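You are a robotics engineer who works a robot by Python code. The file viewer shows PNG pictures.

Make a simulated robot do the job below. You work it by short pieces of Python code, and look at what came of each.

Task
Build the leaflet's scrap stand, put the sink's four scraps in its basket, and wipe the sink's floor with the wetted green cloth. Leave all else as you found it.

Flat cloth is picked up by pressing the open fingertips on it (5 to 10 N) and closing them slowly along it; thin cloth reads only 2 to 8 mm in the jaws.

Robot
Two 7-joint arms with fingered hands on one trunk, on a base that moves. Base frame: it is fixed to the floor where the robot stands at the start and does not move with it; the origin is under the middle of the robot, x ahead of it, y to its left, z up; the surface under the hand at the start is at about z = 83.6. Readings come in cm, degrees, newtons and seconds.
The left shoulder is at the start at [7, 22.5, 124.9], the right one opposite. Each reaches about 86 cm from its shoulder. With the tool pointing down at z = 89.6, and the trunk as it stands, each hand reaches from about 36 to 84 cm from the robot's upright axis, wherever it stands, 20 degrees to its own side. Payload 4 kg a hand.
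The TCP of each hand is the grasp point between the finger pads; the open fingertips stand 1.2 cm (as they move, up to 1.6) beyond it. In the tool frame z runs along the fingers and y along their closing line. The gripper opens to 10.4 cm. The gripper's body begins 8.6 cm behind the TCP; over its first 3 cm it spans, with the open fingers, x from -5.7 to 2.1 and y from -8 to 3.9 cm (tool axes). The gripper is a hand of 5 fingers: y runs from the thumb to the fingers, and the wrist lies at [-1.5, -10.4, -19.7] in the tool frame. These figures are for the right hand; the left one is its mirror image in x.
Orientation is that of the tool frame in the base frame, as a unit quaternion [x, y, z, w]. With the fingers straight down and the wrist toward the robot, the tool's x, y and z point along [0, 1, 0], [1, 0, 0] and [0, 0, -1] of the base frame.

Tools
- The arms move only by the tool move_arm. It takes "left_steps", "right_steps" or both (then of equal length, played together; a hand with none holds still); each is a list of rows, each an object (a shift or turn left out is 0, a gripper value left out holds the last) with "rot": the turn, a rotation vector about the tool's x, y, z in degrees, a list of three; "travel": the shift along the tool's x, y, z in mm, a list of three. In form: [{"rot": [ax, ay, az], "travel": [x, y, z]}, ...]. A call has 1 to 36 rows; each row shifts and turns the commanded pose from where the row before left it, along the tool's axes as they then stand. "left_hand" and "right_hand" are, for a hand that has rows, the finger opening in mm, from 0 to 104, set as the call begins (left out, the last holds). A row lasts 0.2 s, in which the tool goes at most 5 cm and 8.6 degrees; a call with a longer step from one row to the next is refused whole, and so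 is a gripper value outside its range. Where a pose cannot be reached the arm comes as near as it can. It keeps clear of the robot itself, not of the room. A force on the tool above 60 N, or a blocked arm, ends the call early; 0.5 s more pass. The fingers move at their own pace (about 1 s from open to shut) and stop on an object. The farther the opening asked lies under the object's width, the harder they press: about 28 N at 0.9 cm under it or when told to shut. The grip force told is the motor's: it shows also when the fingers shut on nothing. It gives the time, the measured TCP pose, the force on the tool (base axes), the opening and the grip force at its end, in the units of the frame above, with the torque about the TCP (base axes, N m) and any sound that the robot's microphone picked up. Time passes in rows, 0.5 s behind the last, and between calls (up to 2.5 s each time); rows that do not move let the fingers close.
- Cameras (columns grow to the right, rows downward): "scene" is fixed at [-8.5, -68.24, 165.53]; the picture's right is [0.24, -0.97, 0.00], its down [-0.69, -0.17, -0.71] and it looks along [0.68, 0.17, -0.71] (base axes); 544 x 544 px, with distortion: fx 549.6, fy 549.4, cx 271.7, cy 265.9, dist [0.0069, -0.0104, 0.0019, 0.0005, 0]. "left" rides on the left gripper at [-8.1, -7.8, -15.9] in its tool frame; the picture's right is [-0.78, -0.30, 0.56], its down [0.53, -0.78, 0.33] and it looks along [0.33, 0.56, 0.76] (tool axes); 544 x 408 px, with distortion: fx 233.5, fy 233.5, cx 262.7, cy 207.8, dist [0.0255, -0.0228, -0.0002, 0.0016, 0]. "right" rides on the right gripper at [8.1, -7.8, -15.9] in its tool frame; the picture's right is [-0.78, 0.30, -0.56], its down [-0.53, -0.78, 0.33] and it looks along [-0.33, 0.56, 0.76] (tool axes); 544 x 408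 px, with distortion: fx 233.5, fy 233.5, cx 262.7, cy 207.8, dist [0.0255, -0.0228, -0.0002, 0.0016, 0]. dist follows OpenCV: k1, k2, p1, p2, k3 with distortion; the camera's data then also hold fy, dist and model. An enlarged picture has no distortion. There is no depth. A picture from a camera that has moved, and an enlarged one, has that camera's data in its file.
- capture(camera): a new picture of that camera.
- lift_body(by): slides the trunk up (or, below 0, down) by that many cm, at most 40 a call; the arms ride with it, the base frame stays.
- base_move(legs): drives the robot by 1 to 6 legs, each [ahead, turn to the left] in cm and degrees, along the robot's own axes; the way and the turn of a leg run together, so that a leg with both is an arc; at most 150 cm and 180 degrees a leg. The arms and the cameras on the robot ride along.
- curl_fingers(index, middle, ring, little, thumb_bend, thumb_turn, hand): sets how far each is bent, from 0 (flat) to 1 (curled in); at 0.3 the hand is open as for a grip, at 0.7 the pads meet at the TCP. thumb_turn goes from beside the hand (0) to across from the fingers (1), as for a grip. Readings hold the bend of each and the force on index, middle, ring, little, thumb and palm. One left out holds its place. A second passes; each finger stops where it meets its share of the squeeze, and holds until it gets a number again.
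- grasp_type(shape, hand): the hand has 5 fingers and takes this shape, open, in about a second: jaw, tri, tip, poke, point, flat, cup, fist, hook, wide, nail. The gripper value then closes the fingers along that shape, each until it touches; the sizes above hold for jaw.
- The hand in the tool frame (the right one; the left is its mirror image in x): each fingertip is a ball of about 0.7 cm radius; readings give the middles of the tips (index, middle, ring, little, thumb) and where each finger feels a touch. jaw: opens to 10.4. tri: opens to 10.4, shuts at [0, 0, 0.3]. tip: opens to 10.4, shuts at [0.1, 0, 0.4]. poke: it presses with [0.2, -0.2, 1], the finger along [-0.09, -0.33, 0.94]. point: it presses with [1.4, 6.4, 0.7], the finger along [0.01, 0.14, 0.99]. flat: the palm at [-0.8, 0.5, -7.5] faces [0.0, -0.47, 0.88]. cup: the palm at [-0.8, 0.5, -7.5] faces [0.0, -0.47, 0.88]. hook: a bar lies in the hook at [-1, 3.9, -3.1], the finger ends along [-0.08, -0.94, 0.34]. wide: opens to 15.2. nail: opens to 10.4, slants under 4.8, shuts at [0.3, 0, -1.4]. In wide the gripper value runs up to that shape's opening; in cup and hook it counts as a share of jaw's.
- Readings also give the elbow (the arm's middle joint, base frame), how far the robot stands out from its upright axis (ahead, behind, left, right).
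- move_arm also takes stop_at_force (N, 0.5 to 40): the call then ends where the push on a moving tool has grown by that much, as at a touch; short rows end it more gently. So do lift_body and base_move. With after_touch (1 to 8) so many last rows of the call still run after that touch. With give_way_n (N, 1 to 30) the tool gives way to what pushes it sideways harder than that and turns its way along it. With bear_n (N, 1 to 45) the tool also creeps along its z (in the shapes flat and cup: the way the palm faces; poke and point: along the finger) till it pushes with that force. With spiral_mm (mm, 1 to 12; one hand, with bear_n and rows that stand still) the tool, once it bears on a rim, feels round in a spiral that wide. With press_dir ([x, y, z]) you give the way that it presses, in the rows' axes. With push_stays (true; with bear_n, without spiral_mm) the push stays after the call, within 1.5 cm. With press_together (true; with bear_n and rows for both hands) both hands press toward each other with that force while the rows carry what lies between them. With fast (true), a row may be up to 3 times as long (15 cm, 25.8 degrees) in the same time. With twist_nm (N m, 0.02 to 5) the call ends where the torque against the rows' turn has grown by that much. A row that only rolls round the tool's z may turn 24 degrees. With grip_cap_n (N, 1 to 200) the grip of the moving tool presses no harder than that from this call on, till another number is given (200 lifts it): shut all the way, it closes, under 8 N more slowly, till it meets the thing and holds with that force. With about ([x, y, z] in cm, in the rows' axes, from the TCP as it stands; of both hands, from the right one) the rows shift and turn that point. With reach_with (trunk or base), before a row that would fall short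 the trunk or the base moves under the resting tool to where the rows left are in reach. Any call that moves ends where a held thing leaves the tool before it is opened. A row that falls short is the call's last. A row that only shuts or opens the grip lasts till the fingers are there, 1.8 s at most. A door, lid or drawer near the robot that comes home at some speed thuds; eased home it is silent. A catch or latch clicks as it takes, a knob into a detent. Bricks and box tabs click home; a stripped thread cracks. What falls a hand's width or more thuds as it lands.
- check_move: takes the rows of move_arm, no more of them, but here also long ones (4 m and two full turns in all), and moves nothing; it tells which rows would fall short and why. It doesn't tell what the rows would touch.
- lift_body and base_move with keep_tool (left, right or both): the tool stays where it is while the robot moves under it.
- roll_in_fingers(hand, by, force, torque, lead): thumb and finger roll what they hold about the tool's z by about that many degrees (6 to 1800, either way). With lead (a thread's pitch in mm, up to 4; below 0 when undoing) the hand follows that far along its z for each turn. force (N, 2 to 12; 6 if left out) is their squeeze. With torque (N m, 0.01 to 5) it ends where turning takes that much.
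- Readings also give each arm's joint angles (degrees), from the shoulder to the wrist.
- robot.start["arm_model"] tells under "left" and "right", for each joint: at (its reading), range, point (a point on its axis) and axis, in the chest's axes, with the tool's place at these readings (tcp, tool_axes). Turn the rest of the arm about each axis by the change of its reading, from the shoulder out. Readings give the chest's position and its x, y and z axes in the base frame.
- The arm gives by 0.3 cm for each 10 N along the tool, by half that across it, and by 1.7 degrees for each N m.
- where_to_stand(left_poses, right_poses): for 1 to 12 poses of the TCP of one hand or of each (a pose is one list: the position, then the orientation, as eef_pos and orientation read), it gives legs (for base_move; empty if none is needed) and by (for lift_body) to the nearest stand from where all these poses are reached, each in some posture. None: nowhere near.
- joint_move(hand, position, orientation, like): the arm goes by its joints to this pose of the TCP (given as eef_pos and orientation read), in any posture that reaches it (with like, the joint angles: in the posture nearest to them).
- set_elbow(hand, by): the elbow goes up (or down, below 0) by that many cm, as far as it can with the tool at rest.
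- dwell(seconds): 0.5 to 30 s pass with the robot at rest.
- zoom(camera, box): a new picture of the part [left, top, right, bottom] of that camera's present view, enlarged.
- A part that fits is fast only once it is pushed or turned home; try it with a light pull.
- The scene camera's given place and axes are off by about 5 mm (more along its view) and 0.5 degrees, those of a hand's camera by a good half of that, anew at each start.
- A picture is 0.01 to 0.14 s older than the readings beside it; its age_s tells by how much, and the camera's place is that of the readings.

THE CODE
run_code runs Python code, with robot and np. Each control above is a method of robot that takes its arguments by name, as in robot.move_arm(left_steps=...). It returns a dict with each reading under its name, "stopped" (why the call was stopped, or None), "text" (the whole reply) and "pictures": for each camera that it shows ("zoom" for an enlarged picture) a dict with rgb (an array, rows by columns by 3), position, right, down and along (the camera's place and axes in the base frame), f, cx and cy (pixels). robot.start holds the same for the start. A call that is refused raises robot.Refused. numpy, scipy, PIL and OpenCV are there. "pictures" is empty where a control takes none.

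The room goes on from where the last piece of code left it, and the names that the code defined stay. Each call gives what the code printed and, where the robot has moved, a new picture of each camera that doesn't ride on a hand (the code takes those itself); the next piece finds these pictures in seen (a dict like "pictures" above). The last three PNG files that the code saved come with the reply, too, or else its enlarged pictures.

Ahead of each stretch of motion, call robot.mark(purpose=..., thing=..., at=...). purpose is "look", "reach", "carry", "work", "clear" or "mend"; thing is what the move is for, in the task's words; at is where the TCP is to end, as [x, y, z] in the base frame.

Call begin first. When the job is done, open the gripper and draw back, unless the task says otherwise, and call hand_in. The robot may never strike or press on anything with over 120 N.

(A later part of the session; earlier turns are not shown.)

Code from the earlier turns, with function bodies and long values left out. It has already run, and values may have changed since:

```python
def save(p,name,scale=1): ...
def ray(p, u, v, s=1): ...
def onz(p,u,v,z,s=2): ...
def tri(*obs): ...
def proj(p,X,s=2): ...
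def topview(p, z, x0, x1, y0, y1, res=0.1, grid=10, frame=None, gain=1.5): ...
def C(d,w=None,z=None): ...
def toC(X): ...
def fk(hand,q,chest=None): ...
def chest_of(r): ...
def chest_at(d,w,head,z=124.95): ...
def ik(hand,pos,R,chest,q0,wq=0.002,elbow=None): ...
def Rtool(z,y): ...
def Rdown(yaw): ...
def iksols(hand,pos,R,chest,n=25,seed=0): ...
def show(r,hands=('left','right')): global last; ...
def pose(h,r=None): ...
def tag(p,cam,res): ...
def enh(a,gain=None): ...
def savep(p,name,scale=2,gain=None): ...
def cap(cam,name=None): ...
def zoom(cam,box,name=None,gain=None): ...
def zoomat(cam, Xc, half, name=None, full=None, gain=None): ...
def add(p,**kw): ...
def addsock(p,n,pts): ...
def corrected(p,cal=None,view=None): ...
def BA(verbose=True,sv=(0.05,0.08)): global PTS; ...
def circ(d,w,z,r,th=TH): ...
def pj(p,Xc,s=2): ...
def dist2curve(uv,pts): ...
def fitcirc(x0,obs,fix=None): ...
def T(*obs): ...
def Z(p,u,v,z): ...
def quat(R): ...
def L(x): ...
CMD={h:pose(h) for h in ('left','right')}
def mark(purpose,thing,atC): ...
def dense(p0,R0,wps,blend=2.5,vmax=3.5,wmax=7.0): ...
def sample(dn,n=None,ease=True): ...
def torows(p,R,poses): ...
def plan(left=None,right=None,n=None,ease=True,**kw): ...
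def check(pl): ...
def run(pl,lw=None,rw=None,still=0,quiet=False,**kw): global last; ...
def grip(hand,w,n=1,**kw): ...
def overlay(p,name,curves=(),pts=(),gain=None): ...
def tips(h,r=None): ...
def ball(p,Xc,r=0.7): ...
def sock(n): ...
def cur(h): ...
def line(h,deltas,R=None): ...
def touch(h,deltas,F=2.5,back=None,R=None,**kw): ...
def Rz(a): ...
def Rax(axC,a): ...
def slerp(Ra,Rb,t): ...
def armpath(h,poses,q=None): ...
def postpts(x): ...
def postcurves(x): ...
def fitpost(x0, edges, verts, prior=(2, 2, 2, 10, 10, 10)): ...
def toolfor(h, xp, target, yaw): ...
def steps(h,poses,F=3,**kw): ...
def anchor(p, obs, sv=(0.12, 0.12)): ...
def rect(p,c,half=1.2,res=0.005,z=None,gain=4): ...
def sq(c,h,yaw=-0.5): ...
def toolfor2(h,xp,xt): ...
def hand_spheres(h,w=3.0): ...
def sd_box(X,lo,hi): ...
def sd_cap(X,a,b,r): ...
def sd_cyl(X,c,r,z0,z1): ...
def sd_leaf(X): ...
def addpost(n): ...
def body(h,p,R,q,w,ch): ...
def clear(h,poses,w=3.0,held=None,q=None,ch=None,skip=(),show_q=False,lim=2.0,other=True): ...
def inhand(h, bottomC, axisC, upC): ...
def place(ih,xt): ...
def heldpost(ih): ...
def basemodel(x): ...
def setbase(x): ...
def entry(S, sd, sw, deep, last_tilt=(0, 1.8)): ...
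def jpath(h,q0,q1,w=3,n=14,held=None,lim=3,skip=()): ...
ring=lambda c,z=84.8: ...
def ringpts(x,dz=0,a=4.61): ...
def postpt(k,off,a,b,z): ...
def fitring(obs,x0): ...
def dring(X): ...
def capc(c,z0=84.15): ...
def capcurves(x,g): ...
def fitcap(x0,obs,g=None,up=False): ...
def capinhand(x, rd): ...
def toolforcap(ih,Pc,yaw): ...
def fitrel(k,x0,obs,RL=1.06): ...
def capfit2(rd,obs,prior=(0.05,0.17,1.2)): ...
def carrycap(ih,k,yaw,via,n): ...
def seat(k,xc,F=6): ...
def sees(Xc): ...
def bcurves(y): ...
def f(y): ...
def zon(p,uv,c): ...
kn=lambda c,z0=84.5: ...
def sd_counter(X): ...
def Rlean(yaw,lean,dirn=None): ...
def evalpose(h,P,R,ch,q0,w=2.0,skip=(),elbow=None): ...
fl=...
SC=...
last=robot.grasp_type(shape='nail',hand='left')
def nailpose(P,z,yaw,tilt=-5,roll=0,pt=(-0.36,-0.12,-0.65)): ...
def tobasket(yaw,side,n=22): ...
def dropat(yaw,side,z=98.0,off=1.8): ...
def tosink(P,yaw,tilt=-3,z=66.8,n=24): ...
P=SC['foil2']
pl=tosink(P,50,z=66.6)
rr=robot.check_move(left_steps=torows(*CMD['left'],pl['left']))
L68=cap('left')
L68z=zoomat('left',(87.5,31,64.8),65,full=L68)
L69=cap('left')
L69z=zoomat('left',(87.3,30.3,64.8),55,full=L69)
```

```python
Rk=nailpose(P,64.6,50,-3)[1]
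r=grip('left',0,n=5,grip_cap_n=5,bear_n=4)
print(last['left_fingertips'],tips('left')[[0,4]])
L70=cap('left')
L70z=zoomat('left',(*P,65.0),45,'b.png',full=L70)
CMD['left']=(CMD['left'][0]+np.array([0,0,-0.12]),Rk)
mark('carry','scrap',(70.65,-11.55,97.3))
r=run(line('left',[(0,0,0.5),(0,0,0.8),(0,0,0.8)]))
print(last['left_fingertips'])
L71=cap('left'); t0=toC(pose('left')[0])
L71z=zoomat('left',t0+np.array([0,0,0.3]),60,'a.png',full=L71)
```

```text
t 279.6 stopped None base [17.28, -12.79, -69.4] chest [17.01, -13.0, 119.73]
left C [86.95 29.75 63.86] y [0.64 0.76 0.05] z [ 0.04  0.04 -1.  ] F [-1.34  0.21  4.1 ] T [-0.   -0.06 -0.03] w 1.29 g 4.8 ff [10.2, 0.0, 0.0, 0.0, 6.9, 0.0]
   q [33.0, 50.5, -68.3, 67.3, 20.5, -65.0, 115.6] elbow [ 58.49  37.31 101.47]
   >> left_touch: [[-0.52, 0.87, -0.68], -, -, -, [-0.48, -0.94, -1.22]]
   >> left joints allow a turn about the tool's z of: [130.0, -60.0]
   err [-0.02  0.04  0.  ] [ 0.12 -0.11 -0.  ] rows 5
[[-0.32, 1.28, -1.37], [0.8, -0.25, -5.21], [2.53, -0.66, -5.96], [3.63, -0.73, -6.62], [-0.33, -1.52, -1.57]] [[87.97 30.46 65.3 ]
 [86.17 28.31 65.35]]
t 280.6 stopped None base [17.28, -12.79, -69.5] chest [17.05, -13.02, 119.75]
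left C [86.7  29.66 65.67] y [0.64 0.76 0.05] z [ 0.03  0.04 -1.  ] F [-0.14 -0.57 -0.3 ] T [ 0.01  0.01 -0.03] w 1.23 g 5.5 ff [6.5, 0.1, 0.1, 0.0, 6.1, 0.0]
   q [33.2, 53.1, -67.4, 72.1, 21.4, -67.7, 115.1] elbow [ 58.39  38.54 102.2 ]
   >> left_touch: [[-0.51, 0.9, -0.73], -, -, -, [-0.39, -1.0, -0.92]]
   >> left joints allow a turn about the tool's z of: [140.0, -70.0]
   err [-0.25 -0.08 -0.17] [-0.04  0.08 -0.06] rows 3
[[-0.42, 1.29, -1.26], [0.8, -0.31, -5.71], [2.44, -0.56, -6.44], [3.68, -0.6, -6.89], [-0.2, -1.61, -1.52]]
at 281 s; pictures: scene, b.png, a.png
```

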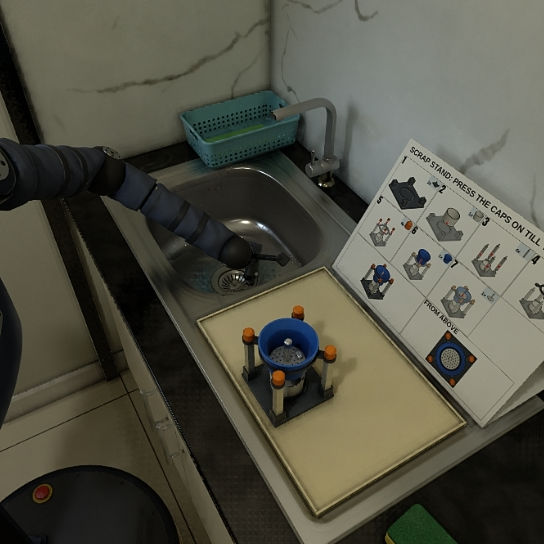

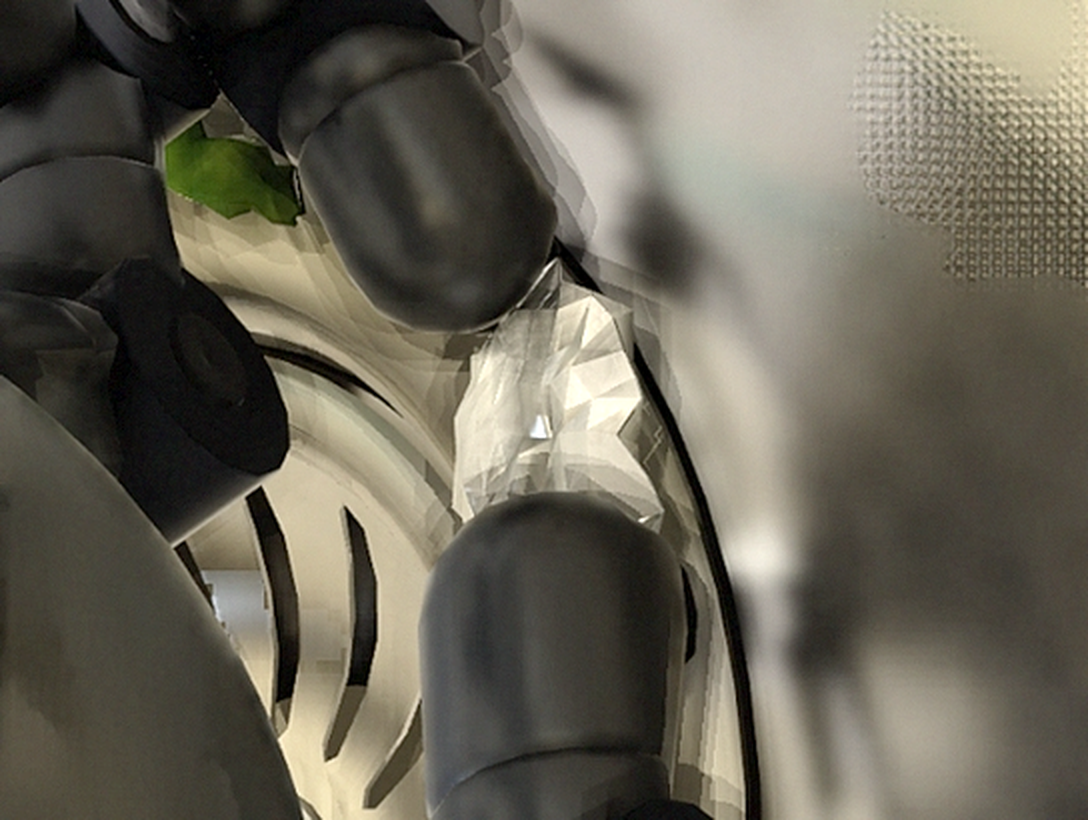

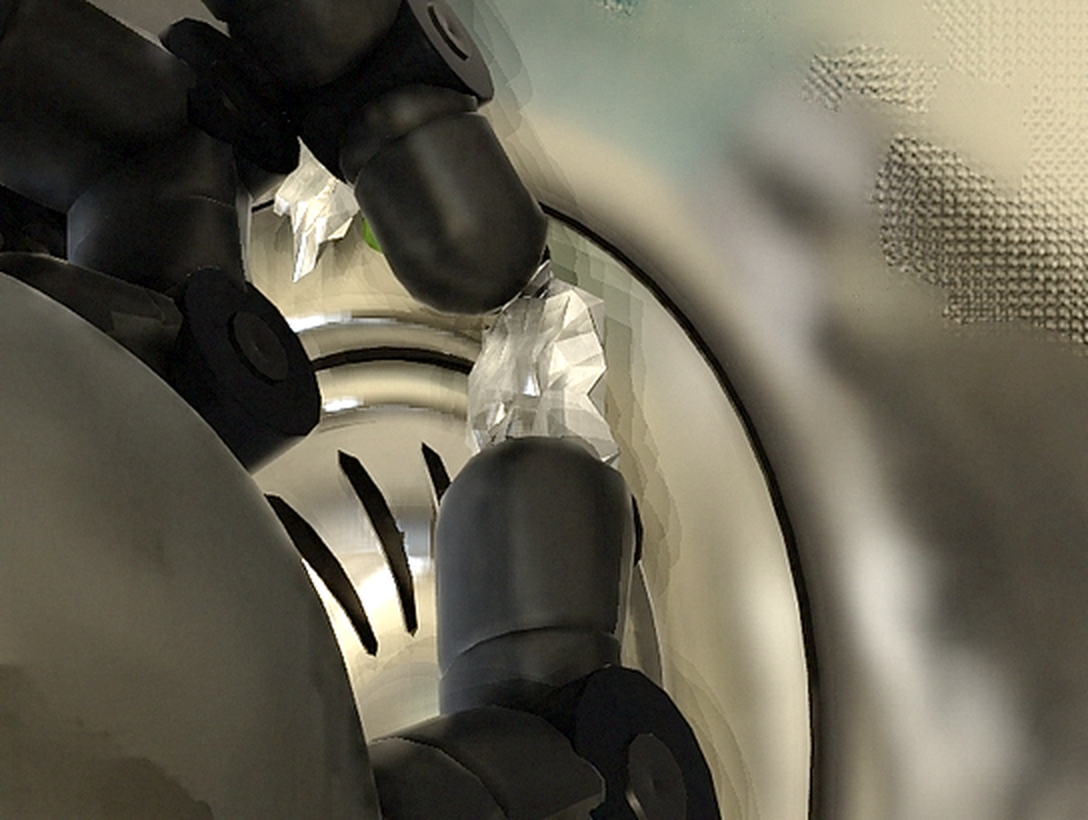

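```python
BC=np.array([70.45,-11.72])
def tobasket(yaw,side,n=23,off=1.8):
    p0,R0=CMD['left']; t=toC(p0); pd,Rd=dropat(yaw,side,off=off); e=toC(pd)
    return plan(left=[((t[0],t[1],76),slerp(R0,Rd,0.08)),((t[0]-2,min(t[1],28)-2,87),slerp(R0,Rd,0.3)),((77.5,14,97),slerp(R0,Rd,0.6)),((e[0]+2,e[1]+10,100.5),slerp(R0,Rd,0.9)),((e[0]+0.2,e[1]+1.2,99.8),Rd),(e,Rd)],n=n)
pl=tobasket(-25,-1,24)
clear('left',pl['left'][:-2],w=1.5,show_q=4,lim=2.5)
rr=robot.check_move(left_steps=torows(*CMD['left'],pl['left'])); print(rr['text'].split('\n')[0])
assert 'every row is in reach' in rr['text']
r=run(pl)
L72=cap('left')
L72z=zoomat('left',(*BC,97),80,'a.png',full=L72)
S72=zoomat('scene',(*BC,98),40,'b.png')
```

```text
0 [87.  29.7 66.8] [ 34.  55. -67.  74.  22. -69. 114.] 0.0 0.0 elb [ 59.  39. 103.]
4 [86.4 28.8 78.9] [ 38.  69. -64.  97.  28. -76. 105.] 0.0 0.0 elb [ 58.  44. 110.]
8 [83.3 23.4 89.2] [ 45.  77. -61. 116.  36. -80.  91.] 0.0 0.0 elb [ 57.  46. 114.]
12 [78.  14.7 96.3] [ 53.  73. -57. 130.  42. -90.  83.] 0.0 0.0 elb [ 59.  45. 114.]
16 [74.1  3.4 99.2] [  61.   55.  -59.  131.   44. -100.   77.] 0.0 0.0 elb [ 64.  36. 111.]
20 [ 70.8  -8.5 100.1] [  67.   35.  -65.  123.   42. -102.   73.] 0.0 0.0 elb [ 68.  26. 110.]
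21 [ 70.3 -11.3  99.6] [  68.   31.  -66.  119.   41. -101.   73.] 0.0 0.0 elb [ 68.  23. 109.]
clearances<2.5: {('counter', 'tip'): (1.1, 0), ('ring', 'tip'): (2.5, 20), ('basket', 'tip'): (1.3, 21), ('sieve', 'tip'): (1.2, 21)}
every row is in reach
t 285.9 stopped None base [17.28, -12.79, -69.4] chest [17.04, -12.98, 119.79]
left C [ 69.93 -13.21  97.36] y [ 0.9  -0.43 -0.01] z [-0.01  0.   -1.  ] F [ 0.42  1.27 -0.2 ] T [-0.02  0.01 -0.01] w 1.13 g 5.1 ff [6.2, 0.1, 0.0, 0.0, 6.8, 0.0]
   q [66.1, 28.0, -68.4, 116.6, 38.2, -99.1, 72.9] elbow [ 67.91  21.6  108.44]
   >> left_touch: [[-0.53, 0.79, -0.82], -, -, -, [-0.5, -1.1, -0.82]]
   >> left joints allow a turn about the tool's z of: [230.0, -100.0]
   err [-0.02 -0.13  0.01] [ 0.01  0.41 -0.19] rows 24
at 286 s; pictures: scene, a.png, b.png
```

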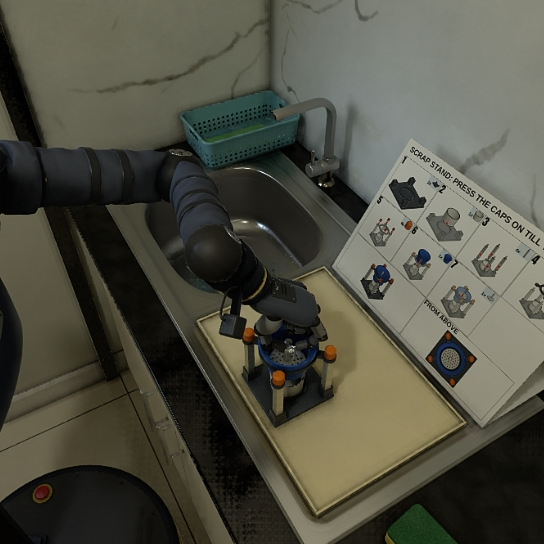

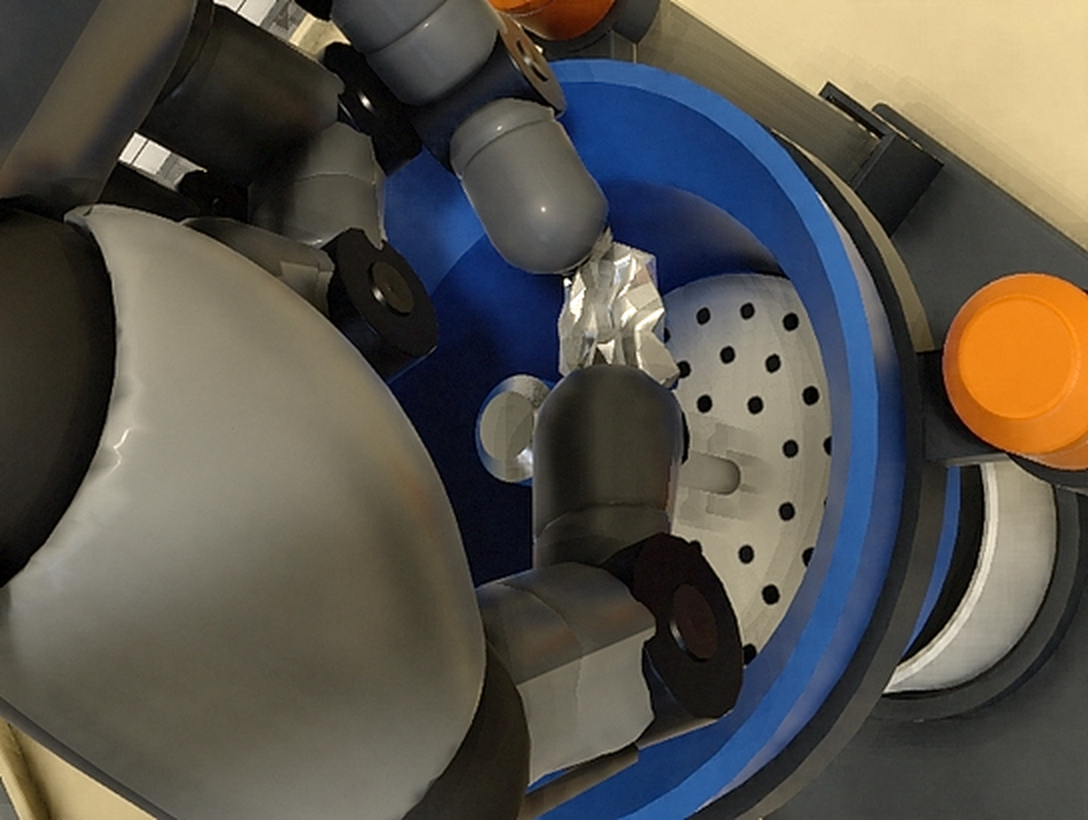

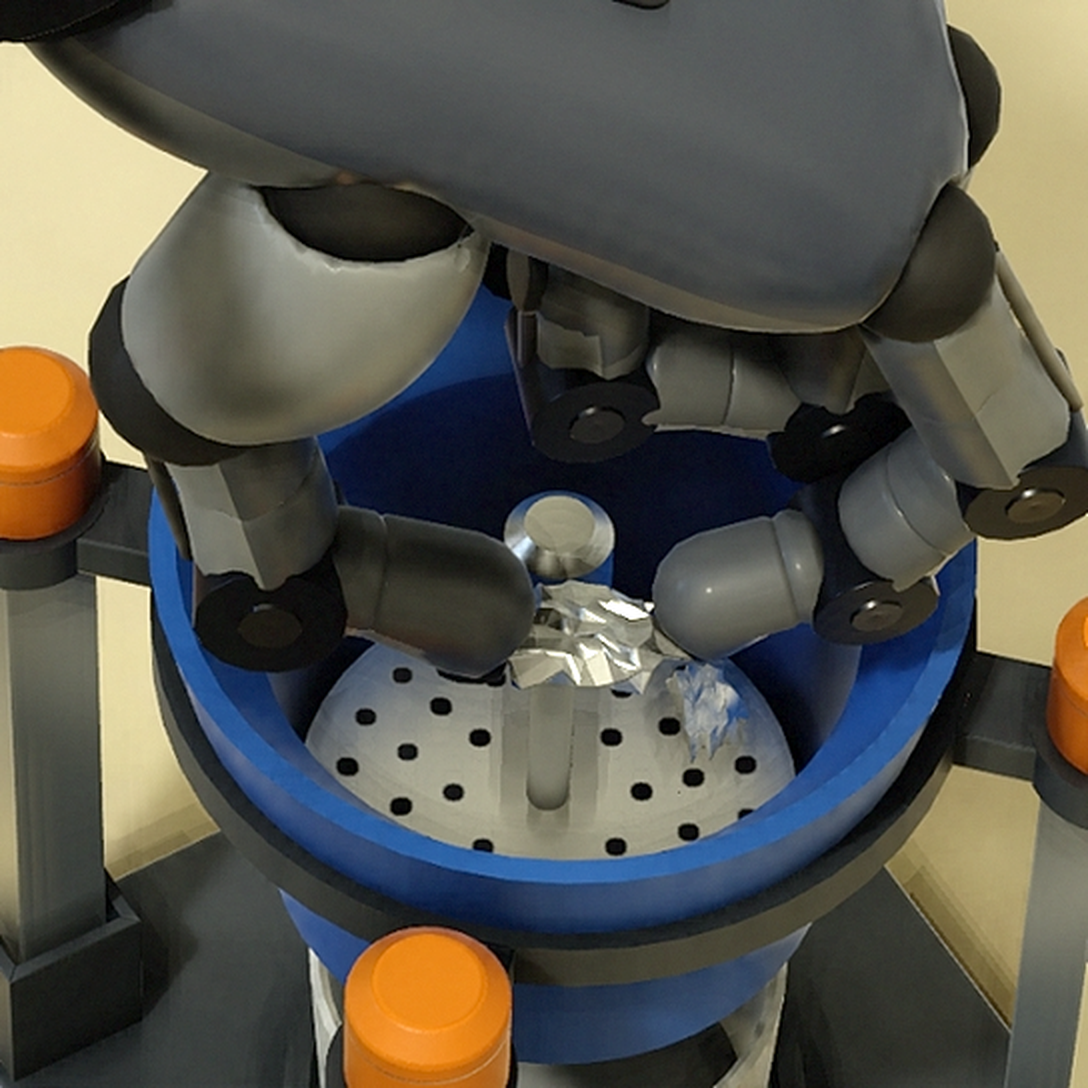

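```python
import inspect
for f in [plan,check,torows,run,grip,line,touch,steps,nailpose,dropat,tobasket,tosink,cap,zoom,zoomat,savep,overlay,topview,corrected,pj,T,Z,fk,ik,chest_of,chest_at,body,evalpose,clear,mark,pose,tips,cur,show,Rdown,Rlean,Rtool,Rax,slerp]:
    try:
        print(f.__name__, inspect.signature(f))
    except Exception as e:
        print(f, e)
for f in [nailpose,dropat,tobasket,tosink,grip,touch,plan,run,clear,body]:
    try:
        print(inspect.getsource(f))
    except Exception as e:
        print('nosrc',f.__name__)
print(last['text'])
```

```text
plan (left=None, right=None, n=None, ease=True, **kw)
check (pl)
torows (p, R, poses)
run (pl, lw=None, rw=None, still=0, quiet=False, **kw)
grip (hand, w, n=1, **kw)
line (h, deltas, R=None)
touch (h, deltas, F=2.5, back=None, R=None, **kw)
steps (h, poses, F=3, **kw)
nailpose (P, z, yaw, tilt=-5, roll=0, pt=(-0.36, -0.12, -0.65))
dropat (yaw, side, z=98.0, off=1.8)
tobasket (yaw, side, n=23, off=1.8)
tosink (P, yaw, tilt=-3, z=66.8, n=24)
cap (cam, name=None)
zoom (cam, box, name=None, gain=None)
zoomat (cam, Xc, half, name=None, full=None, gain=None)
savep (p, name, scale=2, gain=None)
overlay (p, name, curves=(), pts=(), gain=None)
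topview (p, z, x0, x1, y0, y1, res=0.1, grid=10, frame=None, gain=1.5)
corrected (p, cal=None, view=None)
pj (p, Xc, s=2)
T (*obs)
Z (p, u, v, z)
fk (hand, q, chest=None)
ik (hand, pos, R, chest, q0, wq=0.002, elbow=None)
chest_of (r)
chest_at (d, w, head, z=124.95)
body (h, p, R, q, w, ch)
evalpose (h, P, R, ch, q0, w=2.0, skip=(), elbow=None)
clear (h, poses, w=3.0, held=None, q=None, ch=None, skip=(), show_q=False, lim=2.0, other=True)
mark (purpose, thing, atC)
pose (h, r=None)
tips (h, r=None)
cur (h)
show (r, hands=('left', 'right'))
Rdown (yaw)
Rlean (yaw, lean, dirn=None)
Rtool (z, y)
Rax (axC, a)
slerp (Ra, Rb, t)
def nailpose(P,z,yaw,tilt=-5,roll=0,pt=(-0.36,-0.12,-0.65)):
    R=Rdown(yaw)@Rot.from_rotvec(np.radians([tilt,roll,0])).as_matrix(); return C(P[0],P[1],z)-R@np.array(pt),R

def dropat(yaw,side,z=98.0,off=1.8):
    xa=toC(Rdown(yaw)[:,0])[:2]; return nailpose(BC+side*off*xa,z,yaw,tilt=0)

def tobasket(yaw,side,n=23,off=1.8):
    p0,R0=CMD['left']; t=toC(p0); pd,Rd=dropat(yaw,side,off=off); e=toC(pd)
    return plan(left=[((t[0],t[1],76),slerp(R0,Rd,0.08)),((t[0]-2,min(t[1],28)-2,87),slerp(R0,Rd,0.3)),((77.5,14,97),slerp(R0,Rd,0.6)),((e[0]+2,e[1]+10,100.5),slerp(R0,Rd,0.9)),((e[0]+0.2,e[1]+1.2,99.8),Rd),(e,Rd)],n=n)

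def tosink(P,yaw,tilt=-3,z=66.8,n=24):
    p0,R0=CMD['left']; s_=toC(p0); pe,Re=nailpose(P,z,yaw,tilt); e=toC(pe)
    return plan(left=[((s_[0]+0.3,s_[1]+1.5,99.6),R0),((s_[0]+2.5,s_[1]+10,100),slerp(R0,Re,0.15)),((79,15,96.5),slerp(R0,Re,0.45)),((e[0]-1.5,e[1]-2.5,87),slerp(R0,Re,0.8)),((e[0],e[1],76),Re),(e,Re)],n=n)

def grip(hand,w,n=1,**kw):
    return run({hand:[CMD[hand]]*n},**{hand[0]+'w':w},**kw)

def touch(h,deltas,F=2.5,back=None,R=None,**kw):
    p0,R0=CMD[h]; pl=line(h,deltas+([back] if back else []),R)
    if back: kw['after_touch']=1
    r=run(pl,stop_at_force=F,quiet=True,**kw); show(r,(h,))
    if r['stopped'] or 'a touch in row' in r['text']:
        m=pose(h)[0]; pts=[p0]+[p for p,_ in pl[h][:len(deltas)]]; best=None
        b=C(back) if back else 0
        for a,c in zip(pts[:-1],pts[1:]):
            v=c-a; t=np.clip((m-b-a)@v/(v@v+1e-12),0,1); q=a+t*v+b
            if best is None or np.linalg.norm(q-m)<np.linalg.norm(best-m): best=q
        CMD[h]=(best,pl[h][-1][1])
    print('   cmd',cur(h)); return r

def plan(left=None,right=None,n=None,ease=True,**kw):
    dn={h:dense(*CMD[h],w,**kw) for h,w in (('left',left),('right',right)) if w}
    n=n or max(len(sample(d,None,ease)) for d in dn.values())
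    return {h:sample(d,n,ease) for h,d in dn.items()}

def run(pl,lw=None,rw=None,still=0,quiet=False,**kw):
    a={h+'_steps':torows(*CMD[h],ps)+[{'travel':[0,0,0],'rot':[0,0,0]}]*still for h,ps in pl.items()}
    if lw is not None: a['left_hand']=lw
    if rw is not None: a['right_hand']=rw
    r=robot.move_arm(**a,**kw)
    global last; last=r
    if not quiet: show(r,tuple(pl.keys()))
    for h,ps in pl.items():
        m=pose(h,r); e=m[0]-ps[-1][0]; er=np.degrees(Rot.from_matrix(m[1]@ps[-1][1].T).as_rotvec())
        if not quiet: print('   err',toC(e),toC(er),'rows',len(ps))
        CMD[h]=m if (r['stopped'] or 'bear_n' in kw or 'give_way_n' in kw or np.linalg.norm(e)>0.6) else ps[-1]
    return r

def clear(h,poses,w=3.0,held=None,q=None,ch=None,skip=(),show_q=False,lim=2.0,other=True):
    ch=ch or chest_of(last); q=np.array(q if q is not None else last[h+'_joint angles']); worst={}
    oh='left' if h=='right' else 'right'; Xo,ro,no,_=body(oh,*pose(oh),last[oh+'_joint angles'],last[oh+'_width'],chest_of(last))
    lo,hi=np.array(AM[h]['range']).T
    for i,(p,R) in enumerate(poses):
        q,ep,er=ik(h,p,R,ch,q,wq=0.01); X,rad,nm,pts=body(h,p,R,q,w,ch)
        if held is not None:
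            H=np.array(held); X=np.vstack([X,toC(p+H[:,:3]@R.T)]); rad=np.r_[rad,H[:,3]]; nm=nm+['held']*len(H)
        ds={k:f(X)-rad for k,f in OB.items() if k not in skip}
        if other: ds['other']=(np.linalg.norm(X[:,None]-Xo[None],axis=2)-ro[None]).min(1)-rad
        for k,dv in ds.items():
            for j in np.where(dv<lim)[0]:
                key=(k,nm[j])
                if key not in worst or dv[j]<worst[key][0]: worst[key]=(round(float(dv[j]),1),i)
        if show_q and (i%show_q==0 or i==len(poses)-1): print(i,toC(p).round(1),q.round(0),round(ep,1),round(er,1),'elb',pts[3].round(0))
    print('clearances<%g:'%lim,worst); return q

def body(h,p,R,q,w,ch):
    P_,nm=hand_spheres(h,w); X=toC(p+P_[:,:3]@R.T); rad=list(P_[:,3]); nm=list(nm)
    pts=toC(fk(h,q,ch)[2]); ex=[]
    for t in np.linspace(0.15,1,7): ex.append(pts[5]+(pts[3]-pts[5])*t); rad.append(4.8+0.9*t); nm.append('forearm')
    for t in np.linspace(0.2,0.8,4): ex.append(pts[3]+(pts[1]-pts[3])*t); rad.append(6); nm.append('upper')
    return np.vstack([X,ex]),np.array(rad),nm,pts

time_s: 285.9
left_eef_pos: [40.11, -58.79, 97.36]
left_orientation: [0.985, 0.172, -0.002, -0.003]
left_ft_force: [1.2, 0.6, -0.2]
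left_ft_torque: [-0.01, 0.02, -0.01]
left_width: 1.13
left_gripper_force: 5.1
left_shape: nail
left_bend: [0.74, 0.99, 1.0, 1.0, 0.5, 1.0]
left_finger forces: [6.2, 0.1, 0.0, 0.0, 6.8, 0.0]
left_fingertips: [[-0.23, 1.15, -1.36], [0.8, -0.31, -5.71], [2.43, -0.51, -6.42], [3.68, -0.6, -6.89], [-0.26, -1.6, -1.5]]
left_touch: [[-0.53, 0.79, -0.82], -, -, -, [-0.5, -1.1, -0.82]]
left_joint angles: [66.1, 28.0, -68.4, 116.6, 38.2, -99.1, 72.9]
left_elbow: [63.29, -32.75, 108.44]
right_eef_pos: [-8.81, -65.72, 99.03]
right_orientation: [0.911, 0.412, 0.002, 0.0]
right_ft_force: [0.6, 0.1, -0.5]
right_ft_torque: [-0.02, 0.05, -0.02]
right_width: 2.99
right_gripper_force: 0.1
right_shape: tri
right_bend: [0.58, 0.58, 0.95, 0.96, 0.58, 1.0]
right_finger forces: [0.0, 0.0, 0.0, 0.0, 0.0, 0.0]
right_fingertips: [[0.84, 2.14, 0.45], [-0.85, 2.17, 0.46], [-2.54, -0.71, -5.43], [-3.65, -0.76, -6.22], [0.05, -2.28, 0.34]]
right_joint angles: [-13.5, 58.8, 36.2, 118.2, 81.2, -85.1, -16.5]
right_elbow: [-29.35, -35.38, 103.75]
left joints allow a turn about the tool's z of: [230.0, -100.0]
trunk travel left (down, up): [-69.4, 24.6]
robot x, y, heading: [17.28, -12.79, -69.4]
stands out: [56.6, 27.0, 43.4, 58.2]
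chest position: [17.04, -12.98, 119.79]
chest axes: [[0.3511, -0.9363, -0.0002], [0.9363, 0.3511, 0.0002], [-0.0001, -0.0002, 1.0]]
at 286 s; pictures: none, as the robot has not moved
```

```python
r=grip('left',24,n=2)
p=cap('left','L70')
zoomat('scene',(70.45,-11.72,95),8,'z_basket2')
```

```text
t 287.3 stopped None base [17.28, -12.79, -69.4] chest [17.05, -12.97, 119.79]
left C [ 69.95 -13.23  97.34] y [ 0.9  -0.43 -0.01] z [-0.01  0.   -1.  ] F [-0.35  0.21  0.3 ] T [ 0.01  0.04 -0.01] w 2.4 g 0.1 ff [0.0, 0.1, 0.0, 0.0, 0.1, 0.0]
   q [66.1, 27.9, -68.5, 116.5, 38.1, -99.0, 72.9] elbow [ 67.91  21.6  108.44]
   >> left joints allow a turn about the tool's z of: [230.0, -100.0]
   err [ 0.   -0.15 -0.01] [ 0.01  0.41 -0.19] rows 2
Traceback (most recent call last):
  File "code177", line 2, in <module>
    p=cap('left','L70')
  File "code12", line 16, in cap
    if name: savep(p,name)
             ~~~~~^^^^^^^^
  File "code12", line 13, in savep
    im=Image.fromarray(enh(p['rgb'],gain)); im=im.resize((im.width*scale,im.height*scale),Image.LANCZOS); im.save(name)
                                                                                                          ~~~~~~~^^^^^^
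ValueError: unknown file extension:
at 287 s; pictures: scene
```

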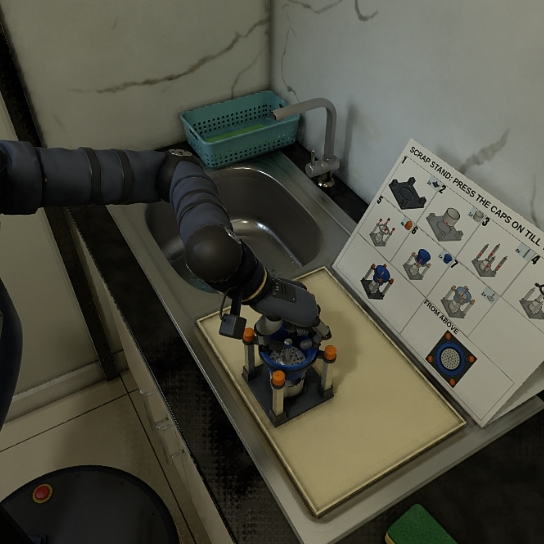

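```python
p=cap('left','L70.png')
zoomat('scene',(70.45,-11.72,95),8,'z_basket2.png')
zoomat('left',(70.45,-11.72,95),6,'z_basket2L.png')
```

```text
at 287 s; pictures: L70.png, z_basket2.png, z_basket2L.png
```

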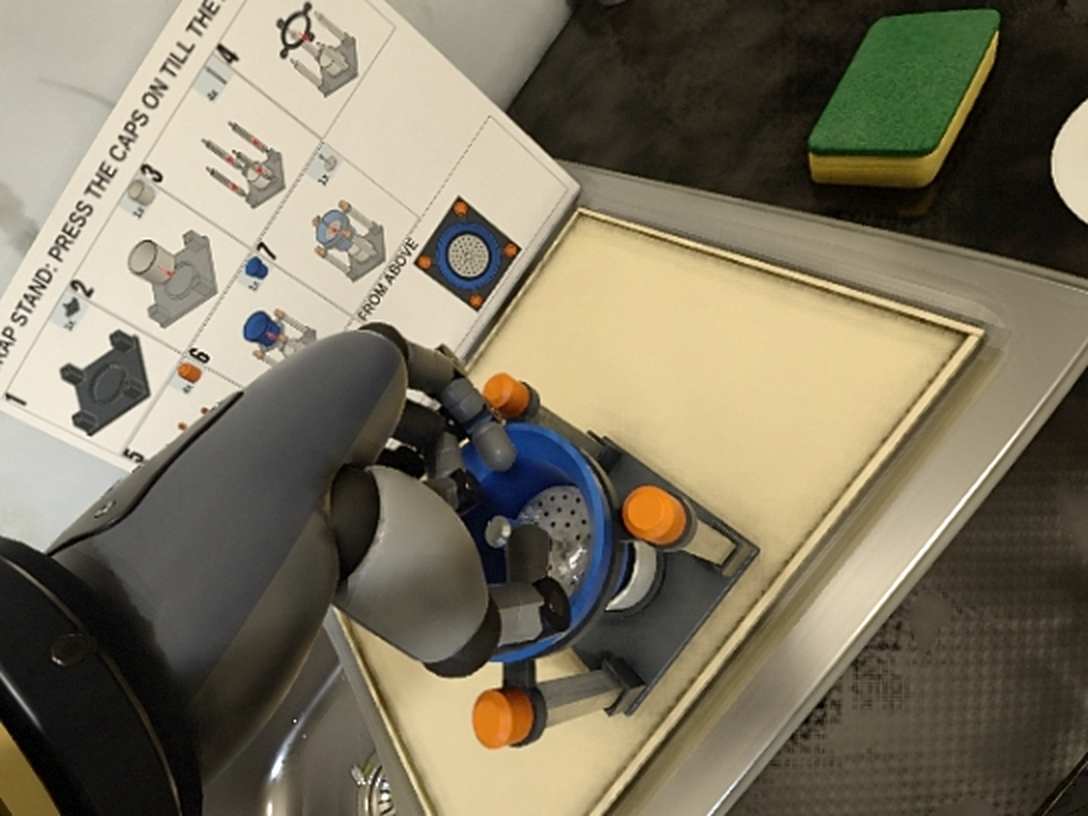

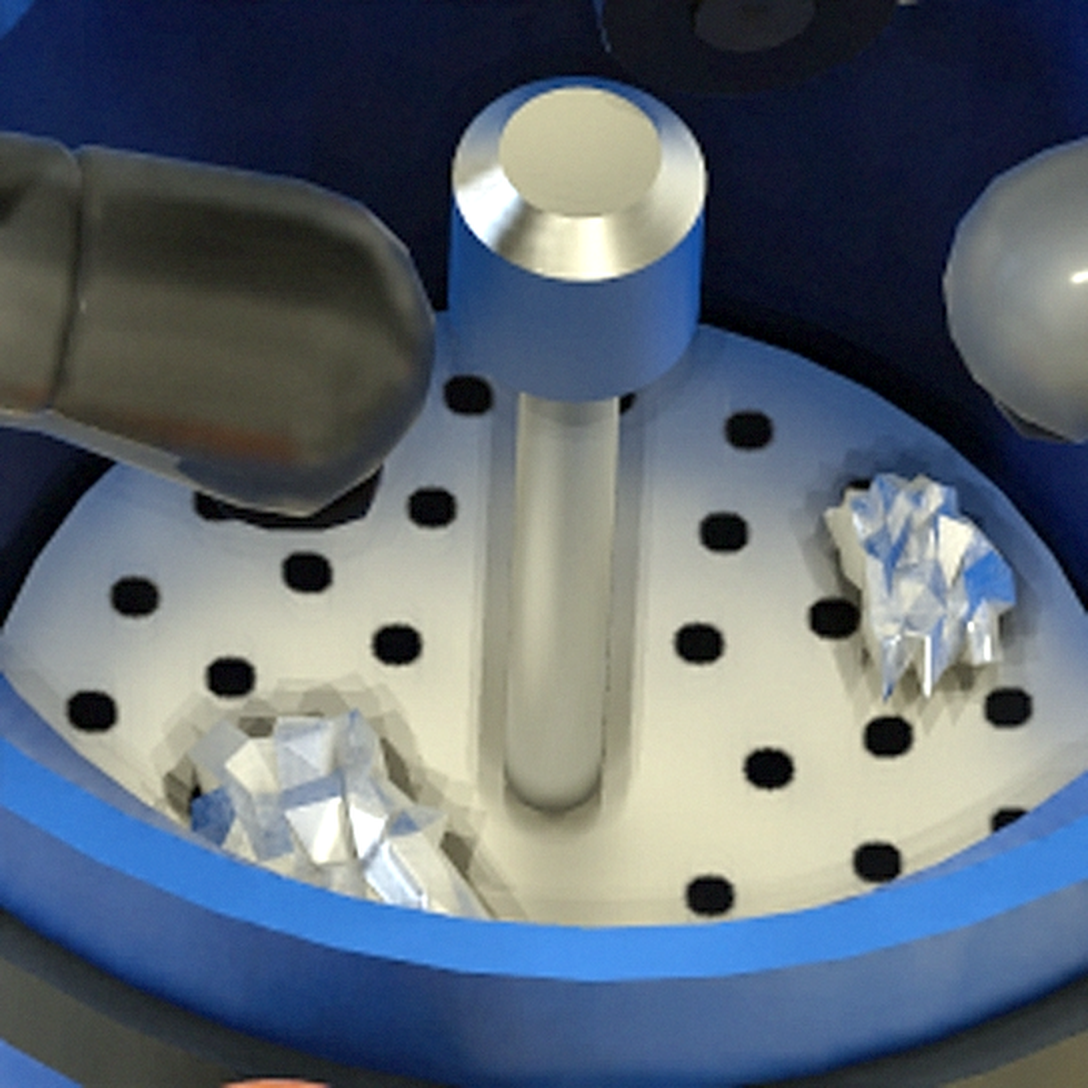

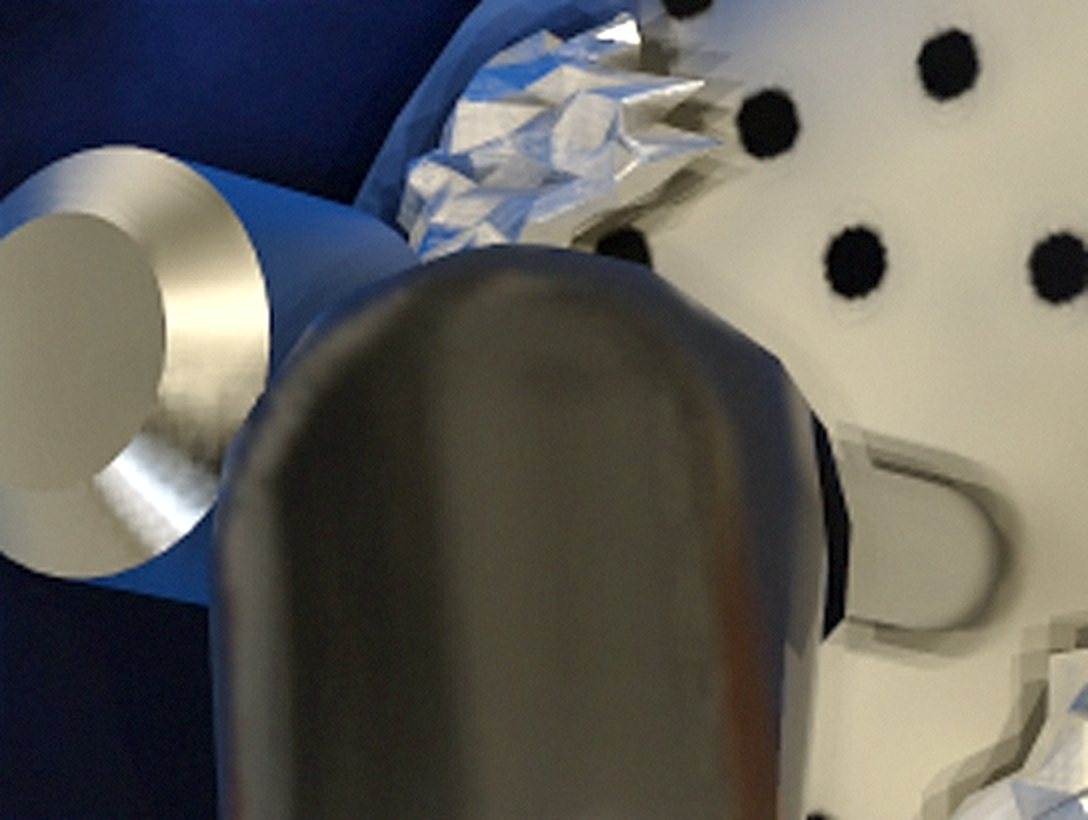

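```python
print(SC)
for yaw in (3,):
    pl=tosink((87.78,33.0),yaw,tilt=-3,z=66.8,n=24)
    print(check(pl))
    clear('left',pl['left'],w=1.6,show_q=3)
```

```text
{'foil3': array([81.12, 24.3 ]), 'foil2': array([87.05, 29.35]), 'foil1': array([88.35, 34.8 ]), 'leaf': array([87.78, 33.2 ])}
every row is in reach
left fingertips at the last pose, as now bent (base frame): [[87.0, -40.1, 67.7], [85.8, -37.6, 71.0], [86.6, -36.2, 71.7], [87.2, -35.3, 72.4], [83.9, -37.5, 67.6]]
None
0 [ 70.1 -12.5  98.2] [  67.   29.  -68.  118.   39. -100.   73.] 0.0 0.0 elb [ 68.  22. 109.]
3 [72.2 -4.  99.9] [ 65.  44. -62. 127.  44. -99.  71.] 0.0 0.0 elb [ 67.  30. 110.]
6 [75.4  5.  98.4] [ 59.  62. -59. 130.  46. -88.  68.] 0.0 0.0 elb [ 63.  40. 112.]
9 [78.7 14.  96.6] [ 54.  79. -58. 128.  48. -72.  64.] 0.0 0.0 elb [ 57.  47. 116.]
12 [82.2 21.9 92.4] [ 48.  87. -62. 119.  46. -56.  63.] 0.0 0.0 elb [ 53.  49. 118.]
15 [85.8 29.6 87.7] [ 43.  90. -66. 107.  46. -42.  62.] 0.0 0.0 elb [ 52.  50. 119.]
18 [87.5 32.7 79. ] [ 37.  82. -70.  94.  34. -34.  73.] 0.0 0.0 elb [ 54.  48. 115.]
21 [87.9 33.4 69.4] [ 30.  70. -70.  78.  21. -27.  83.] 0.0 0.0 elb [ 56.  45. 109.]
23 [87.9 33.4 66.2] [ 28.  66. -69.  72.  17. -24.  85.] 0.0 0.0 elb [ 56.  44. 107.]
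clearances<2: {('sieve', 'tip'): (0.2, 0), ('ring', 'tip'): (1.8, 2), ('basket', 'tip'): (-0.1, 0), ('basket', 'fing'): (1.4, 0), ('basket', 'thumb'): (1.6, 0), ('counter', 'tip'): (0.4, 23)}
at 287 s; pictures: scene
```

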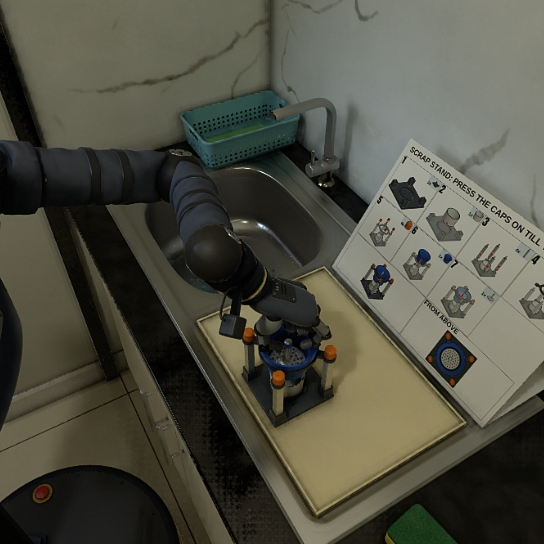

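```python
mark('reach','scrap',(87.8,33.0,64.0))
r=run(pl,lw=16)
p=cap('left','L71.png'); L71=p
zl=zoomat('left',(87.8,33.3,64.5),3.5,'z_leaf1.png')
print(tips('left'))
```

```text
t 292.6 stopped None base [17.28, -12.79, -69.4] chest [16.97, -12.96, 119.86]
left C [87.89 33.26 66.1 ] y [1.   0.05 0.04] z [ 0.04  0.   -1.  ] F [ 0.49 -0.35 -0.8 ] T [-0.   -0.03  0.01] w 1.59 g 0.0 ff [0.0, 0.1, 0.1, 0.1, 0.0, 0.1]
   q [27.3, 65.7, -69.0, 71.7, 17.8, -24.2, 84.0] elbow [ 56.29  43.76 106.71]
   >> left joints allow a turn about the tool's z of: [80.0, -120.0]
   err [-0.03 -0.11 -0.06] [ 0.14  0.55 -0.2 ] rows 24
[[89.33 33.11 67.46]
 [87.24 34.07 70.82]
 [86.8  35.7  71.6 ]
 [86.61 36.77 72.27]
 [86.25 32.95 67.53]]
at 293 s; pictures: scene, L71.png, z_leaf1.png
```

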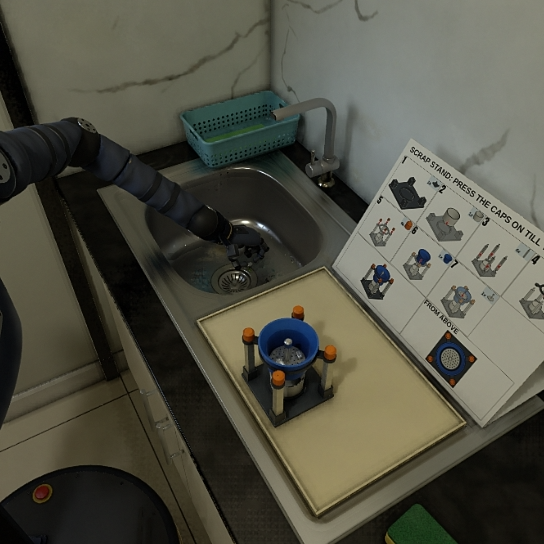

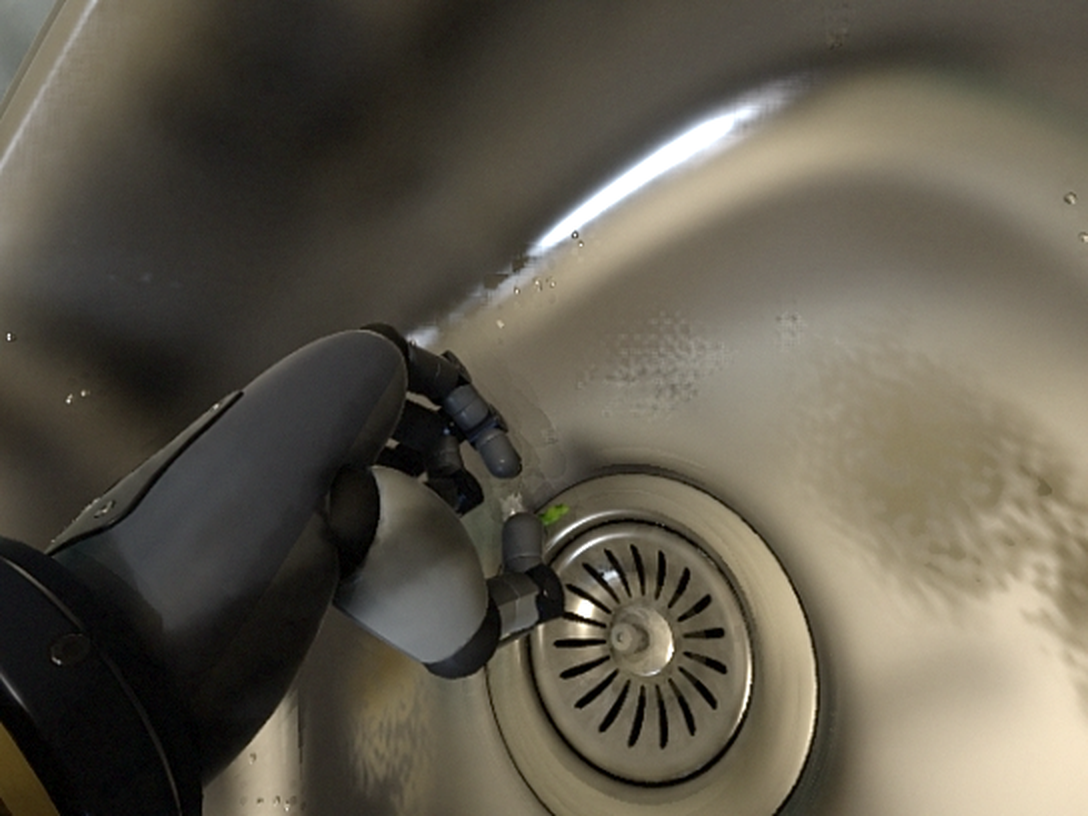

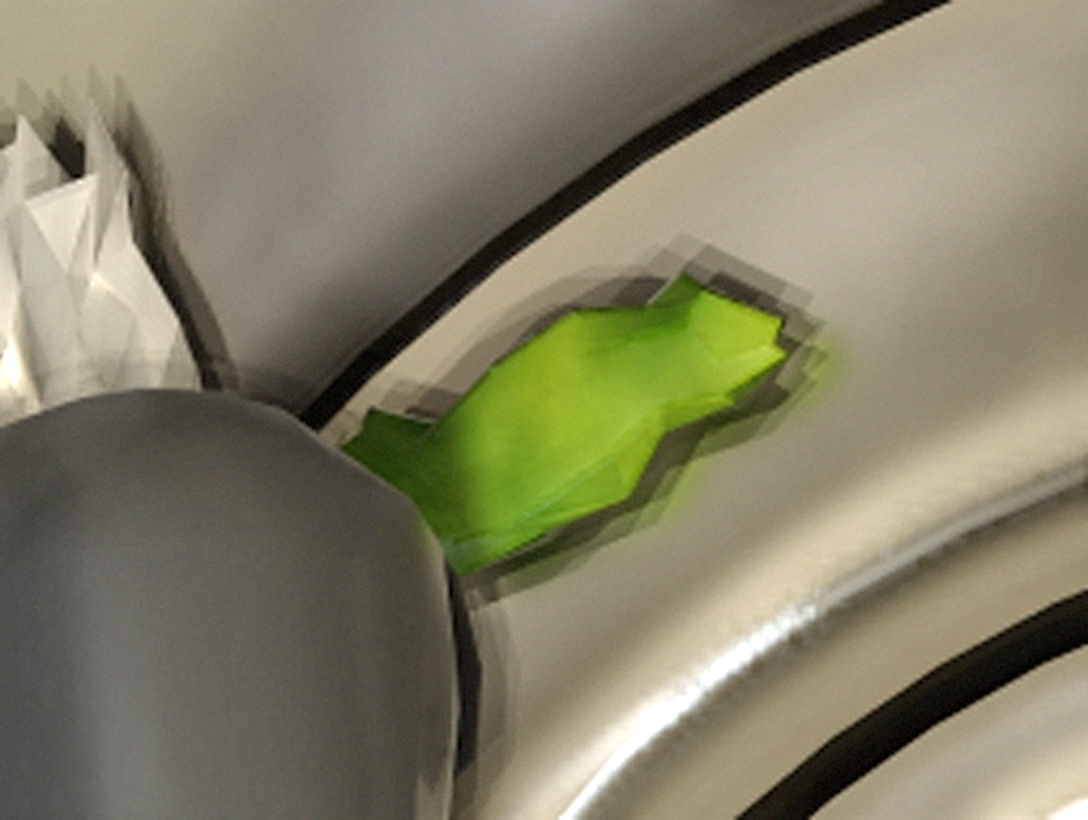

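```python
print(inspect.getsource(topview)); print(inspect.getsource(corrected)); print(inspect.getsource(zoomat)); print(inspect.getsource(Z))
zl2=zoomat('left',(86.5,33.0,64.5),7,'z_leaf2.png')
print(type(zl2))
```

```text
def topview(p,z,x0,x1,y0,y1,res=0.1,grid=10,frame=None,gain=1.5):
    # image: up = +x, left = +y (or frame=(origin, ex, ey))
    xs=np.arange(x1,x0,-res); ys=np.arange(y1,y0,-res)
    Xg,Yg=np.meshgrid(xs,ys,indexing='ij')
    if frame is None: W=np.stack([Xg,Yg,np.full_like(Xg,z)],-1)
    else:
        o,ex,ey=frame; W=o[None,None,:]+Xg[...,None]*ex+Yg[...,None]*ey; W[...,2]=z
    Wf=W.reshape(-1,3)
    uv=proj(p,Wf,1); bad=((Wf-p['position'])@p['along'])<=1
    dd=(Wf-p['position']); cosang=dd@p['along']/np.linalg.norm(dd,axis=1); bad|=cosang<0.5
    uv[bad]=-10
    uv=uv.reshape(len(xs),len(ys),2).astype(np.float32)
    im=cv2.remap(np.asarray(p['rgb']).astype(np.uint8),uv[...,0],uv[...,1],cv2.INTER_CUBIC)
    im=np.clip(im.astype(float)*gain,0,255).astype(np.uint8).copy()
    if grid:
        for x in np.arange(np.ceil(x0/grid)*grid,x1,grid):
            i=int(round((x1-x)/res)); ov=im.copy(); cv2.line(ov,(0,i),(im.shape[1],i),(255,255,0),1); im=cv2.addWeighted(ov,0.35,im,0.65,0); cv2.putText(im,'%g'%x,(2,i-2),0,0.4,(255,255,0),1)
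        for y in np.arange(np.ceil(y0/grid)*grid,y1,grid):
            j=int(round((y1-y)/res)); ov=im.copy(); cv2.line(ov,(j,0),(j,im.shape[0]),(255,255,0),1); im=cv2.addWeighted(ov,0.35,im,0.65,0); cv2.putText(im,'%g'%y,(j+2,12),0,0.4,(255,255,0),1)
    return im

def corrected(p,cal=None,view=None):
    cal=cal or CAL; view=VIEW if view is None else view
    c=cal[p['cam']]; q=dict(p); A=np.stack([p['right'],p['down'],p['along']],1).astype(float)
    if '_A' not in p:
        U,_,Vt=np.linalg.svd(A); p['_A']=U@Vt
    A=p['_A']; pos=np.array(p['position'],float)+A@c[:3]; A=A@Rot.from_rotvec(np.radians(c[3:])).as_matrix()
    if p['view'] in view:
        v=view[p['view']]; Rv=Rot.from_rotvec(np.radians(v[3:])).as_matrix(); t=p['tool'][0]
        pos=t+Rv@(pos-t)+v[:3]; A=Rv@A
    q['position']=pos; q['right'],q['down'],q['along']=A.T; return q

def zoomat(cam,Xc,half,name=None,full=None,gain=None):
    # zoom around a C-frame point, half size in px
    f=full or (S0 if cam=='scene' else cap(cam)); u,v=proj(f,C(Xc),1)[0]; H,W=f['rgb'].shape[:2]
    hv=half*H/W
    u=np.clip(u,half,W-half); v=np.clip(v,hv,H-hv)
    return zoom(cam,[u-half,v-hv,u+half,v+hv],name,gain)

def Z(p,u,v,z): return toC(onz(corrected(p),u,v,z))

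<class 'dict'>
at 293 s; pictures: z_leaf2.png
```

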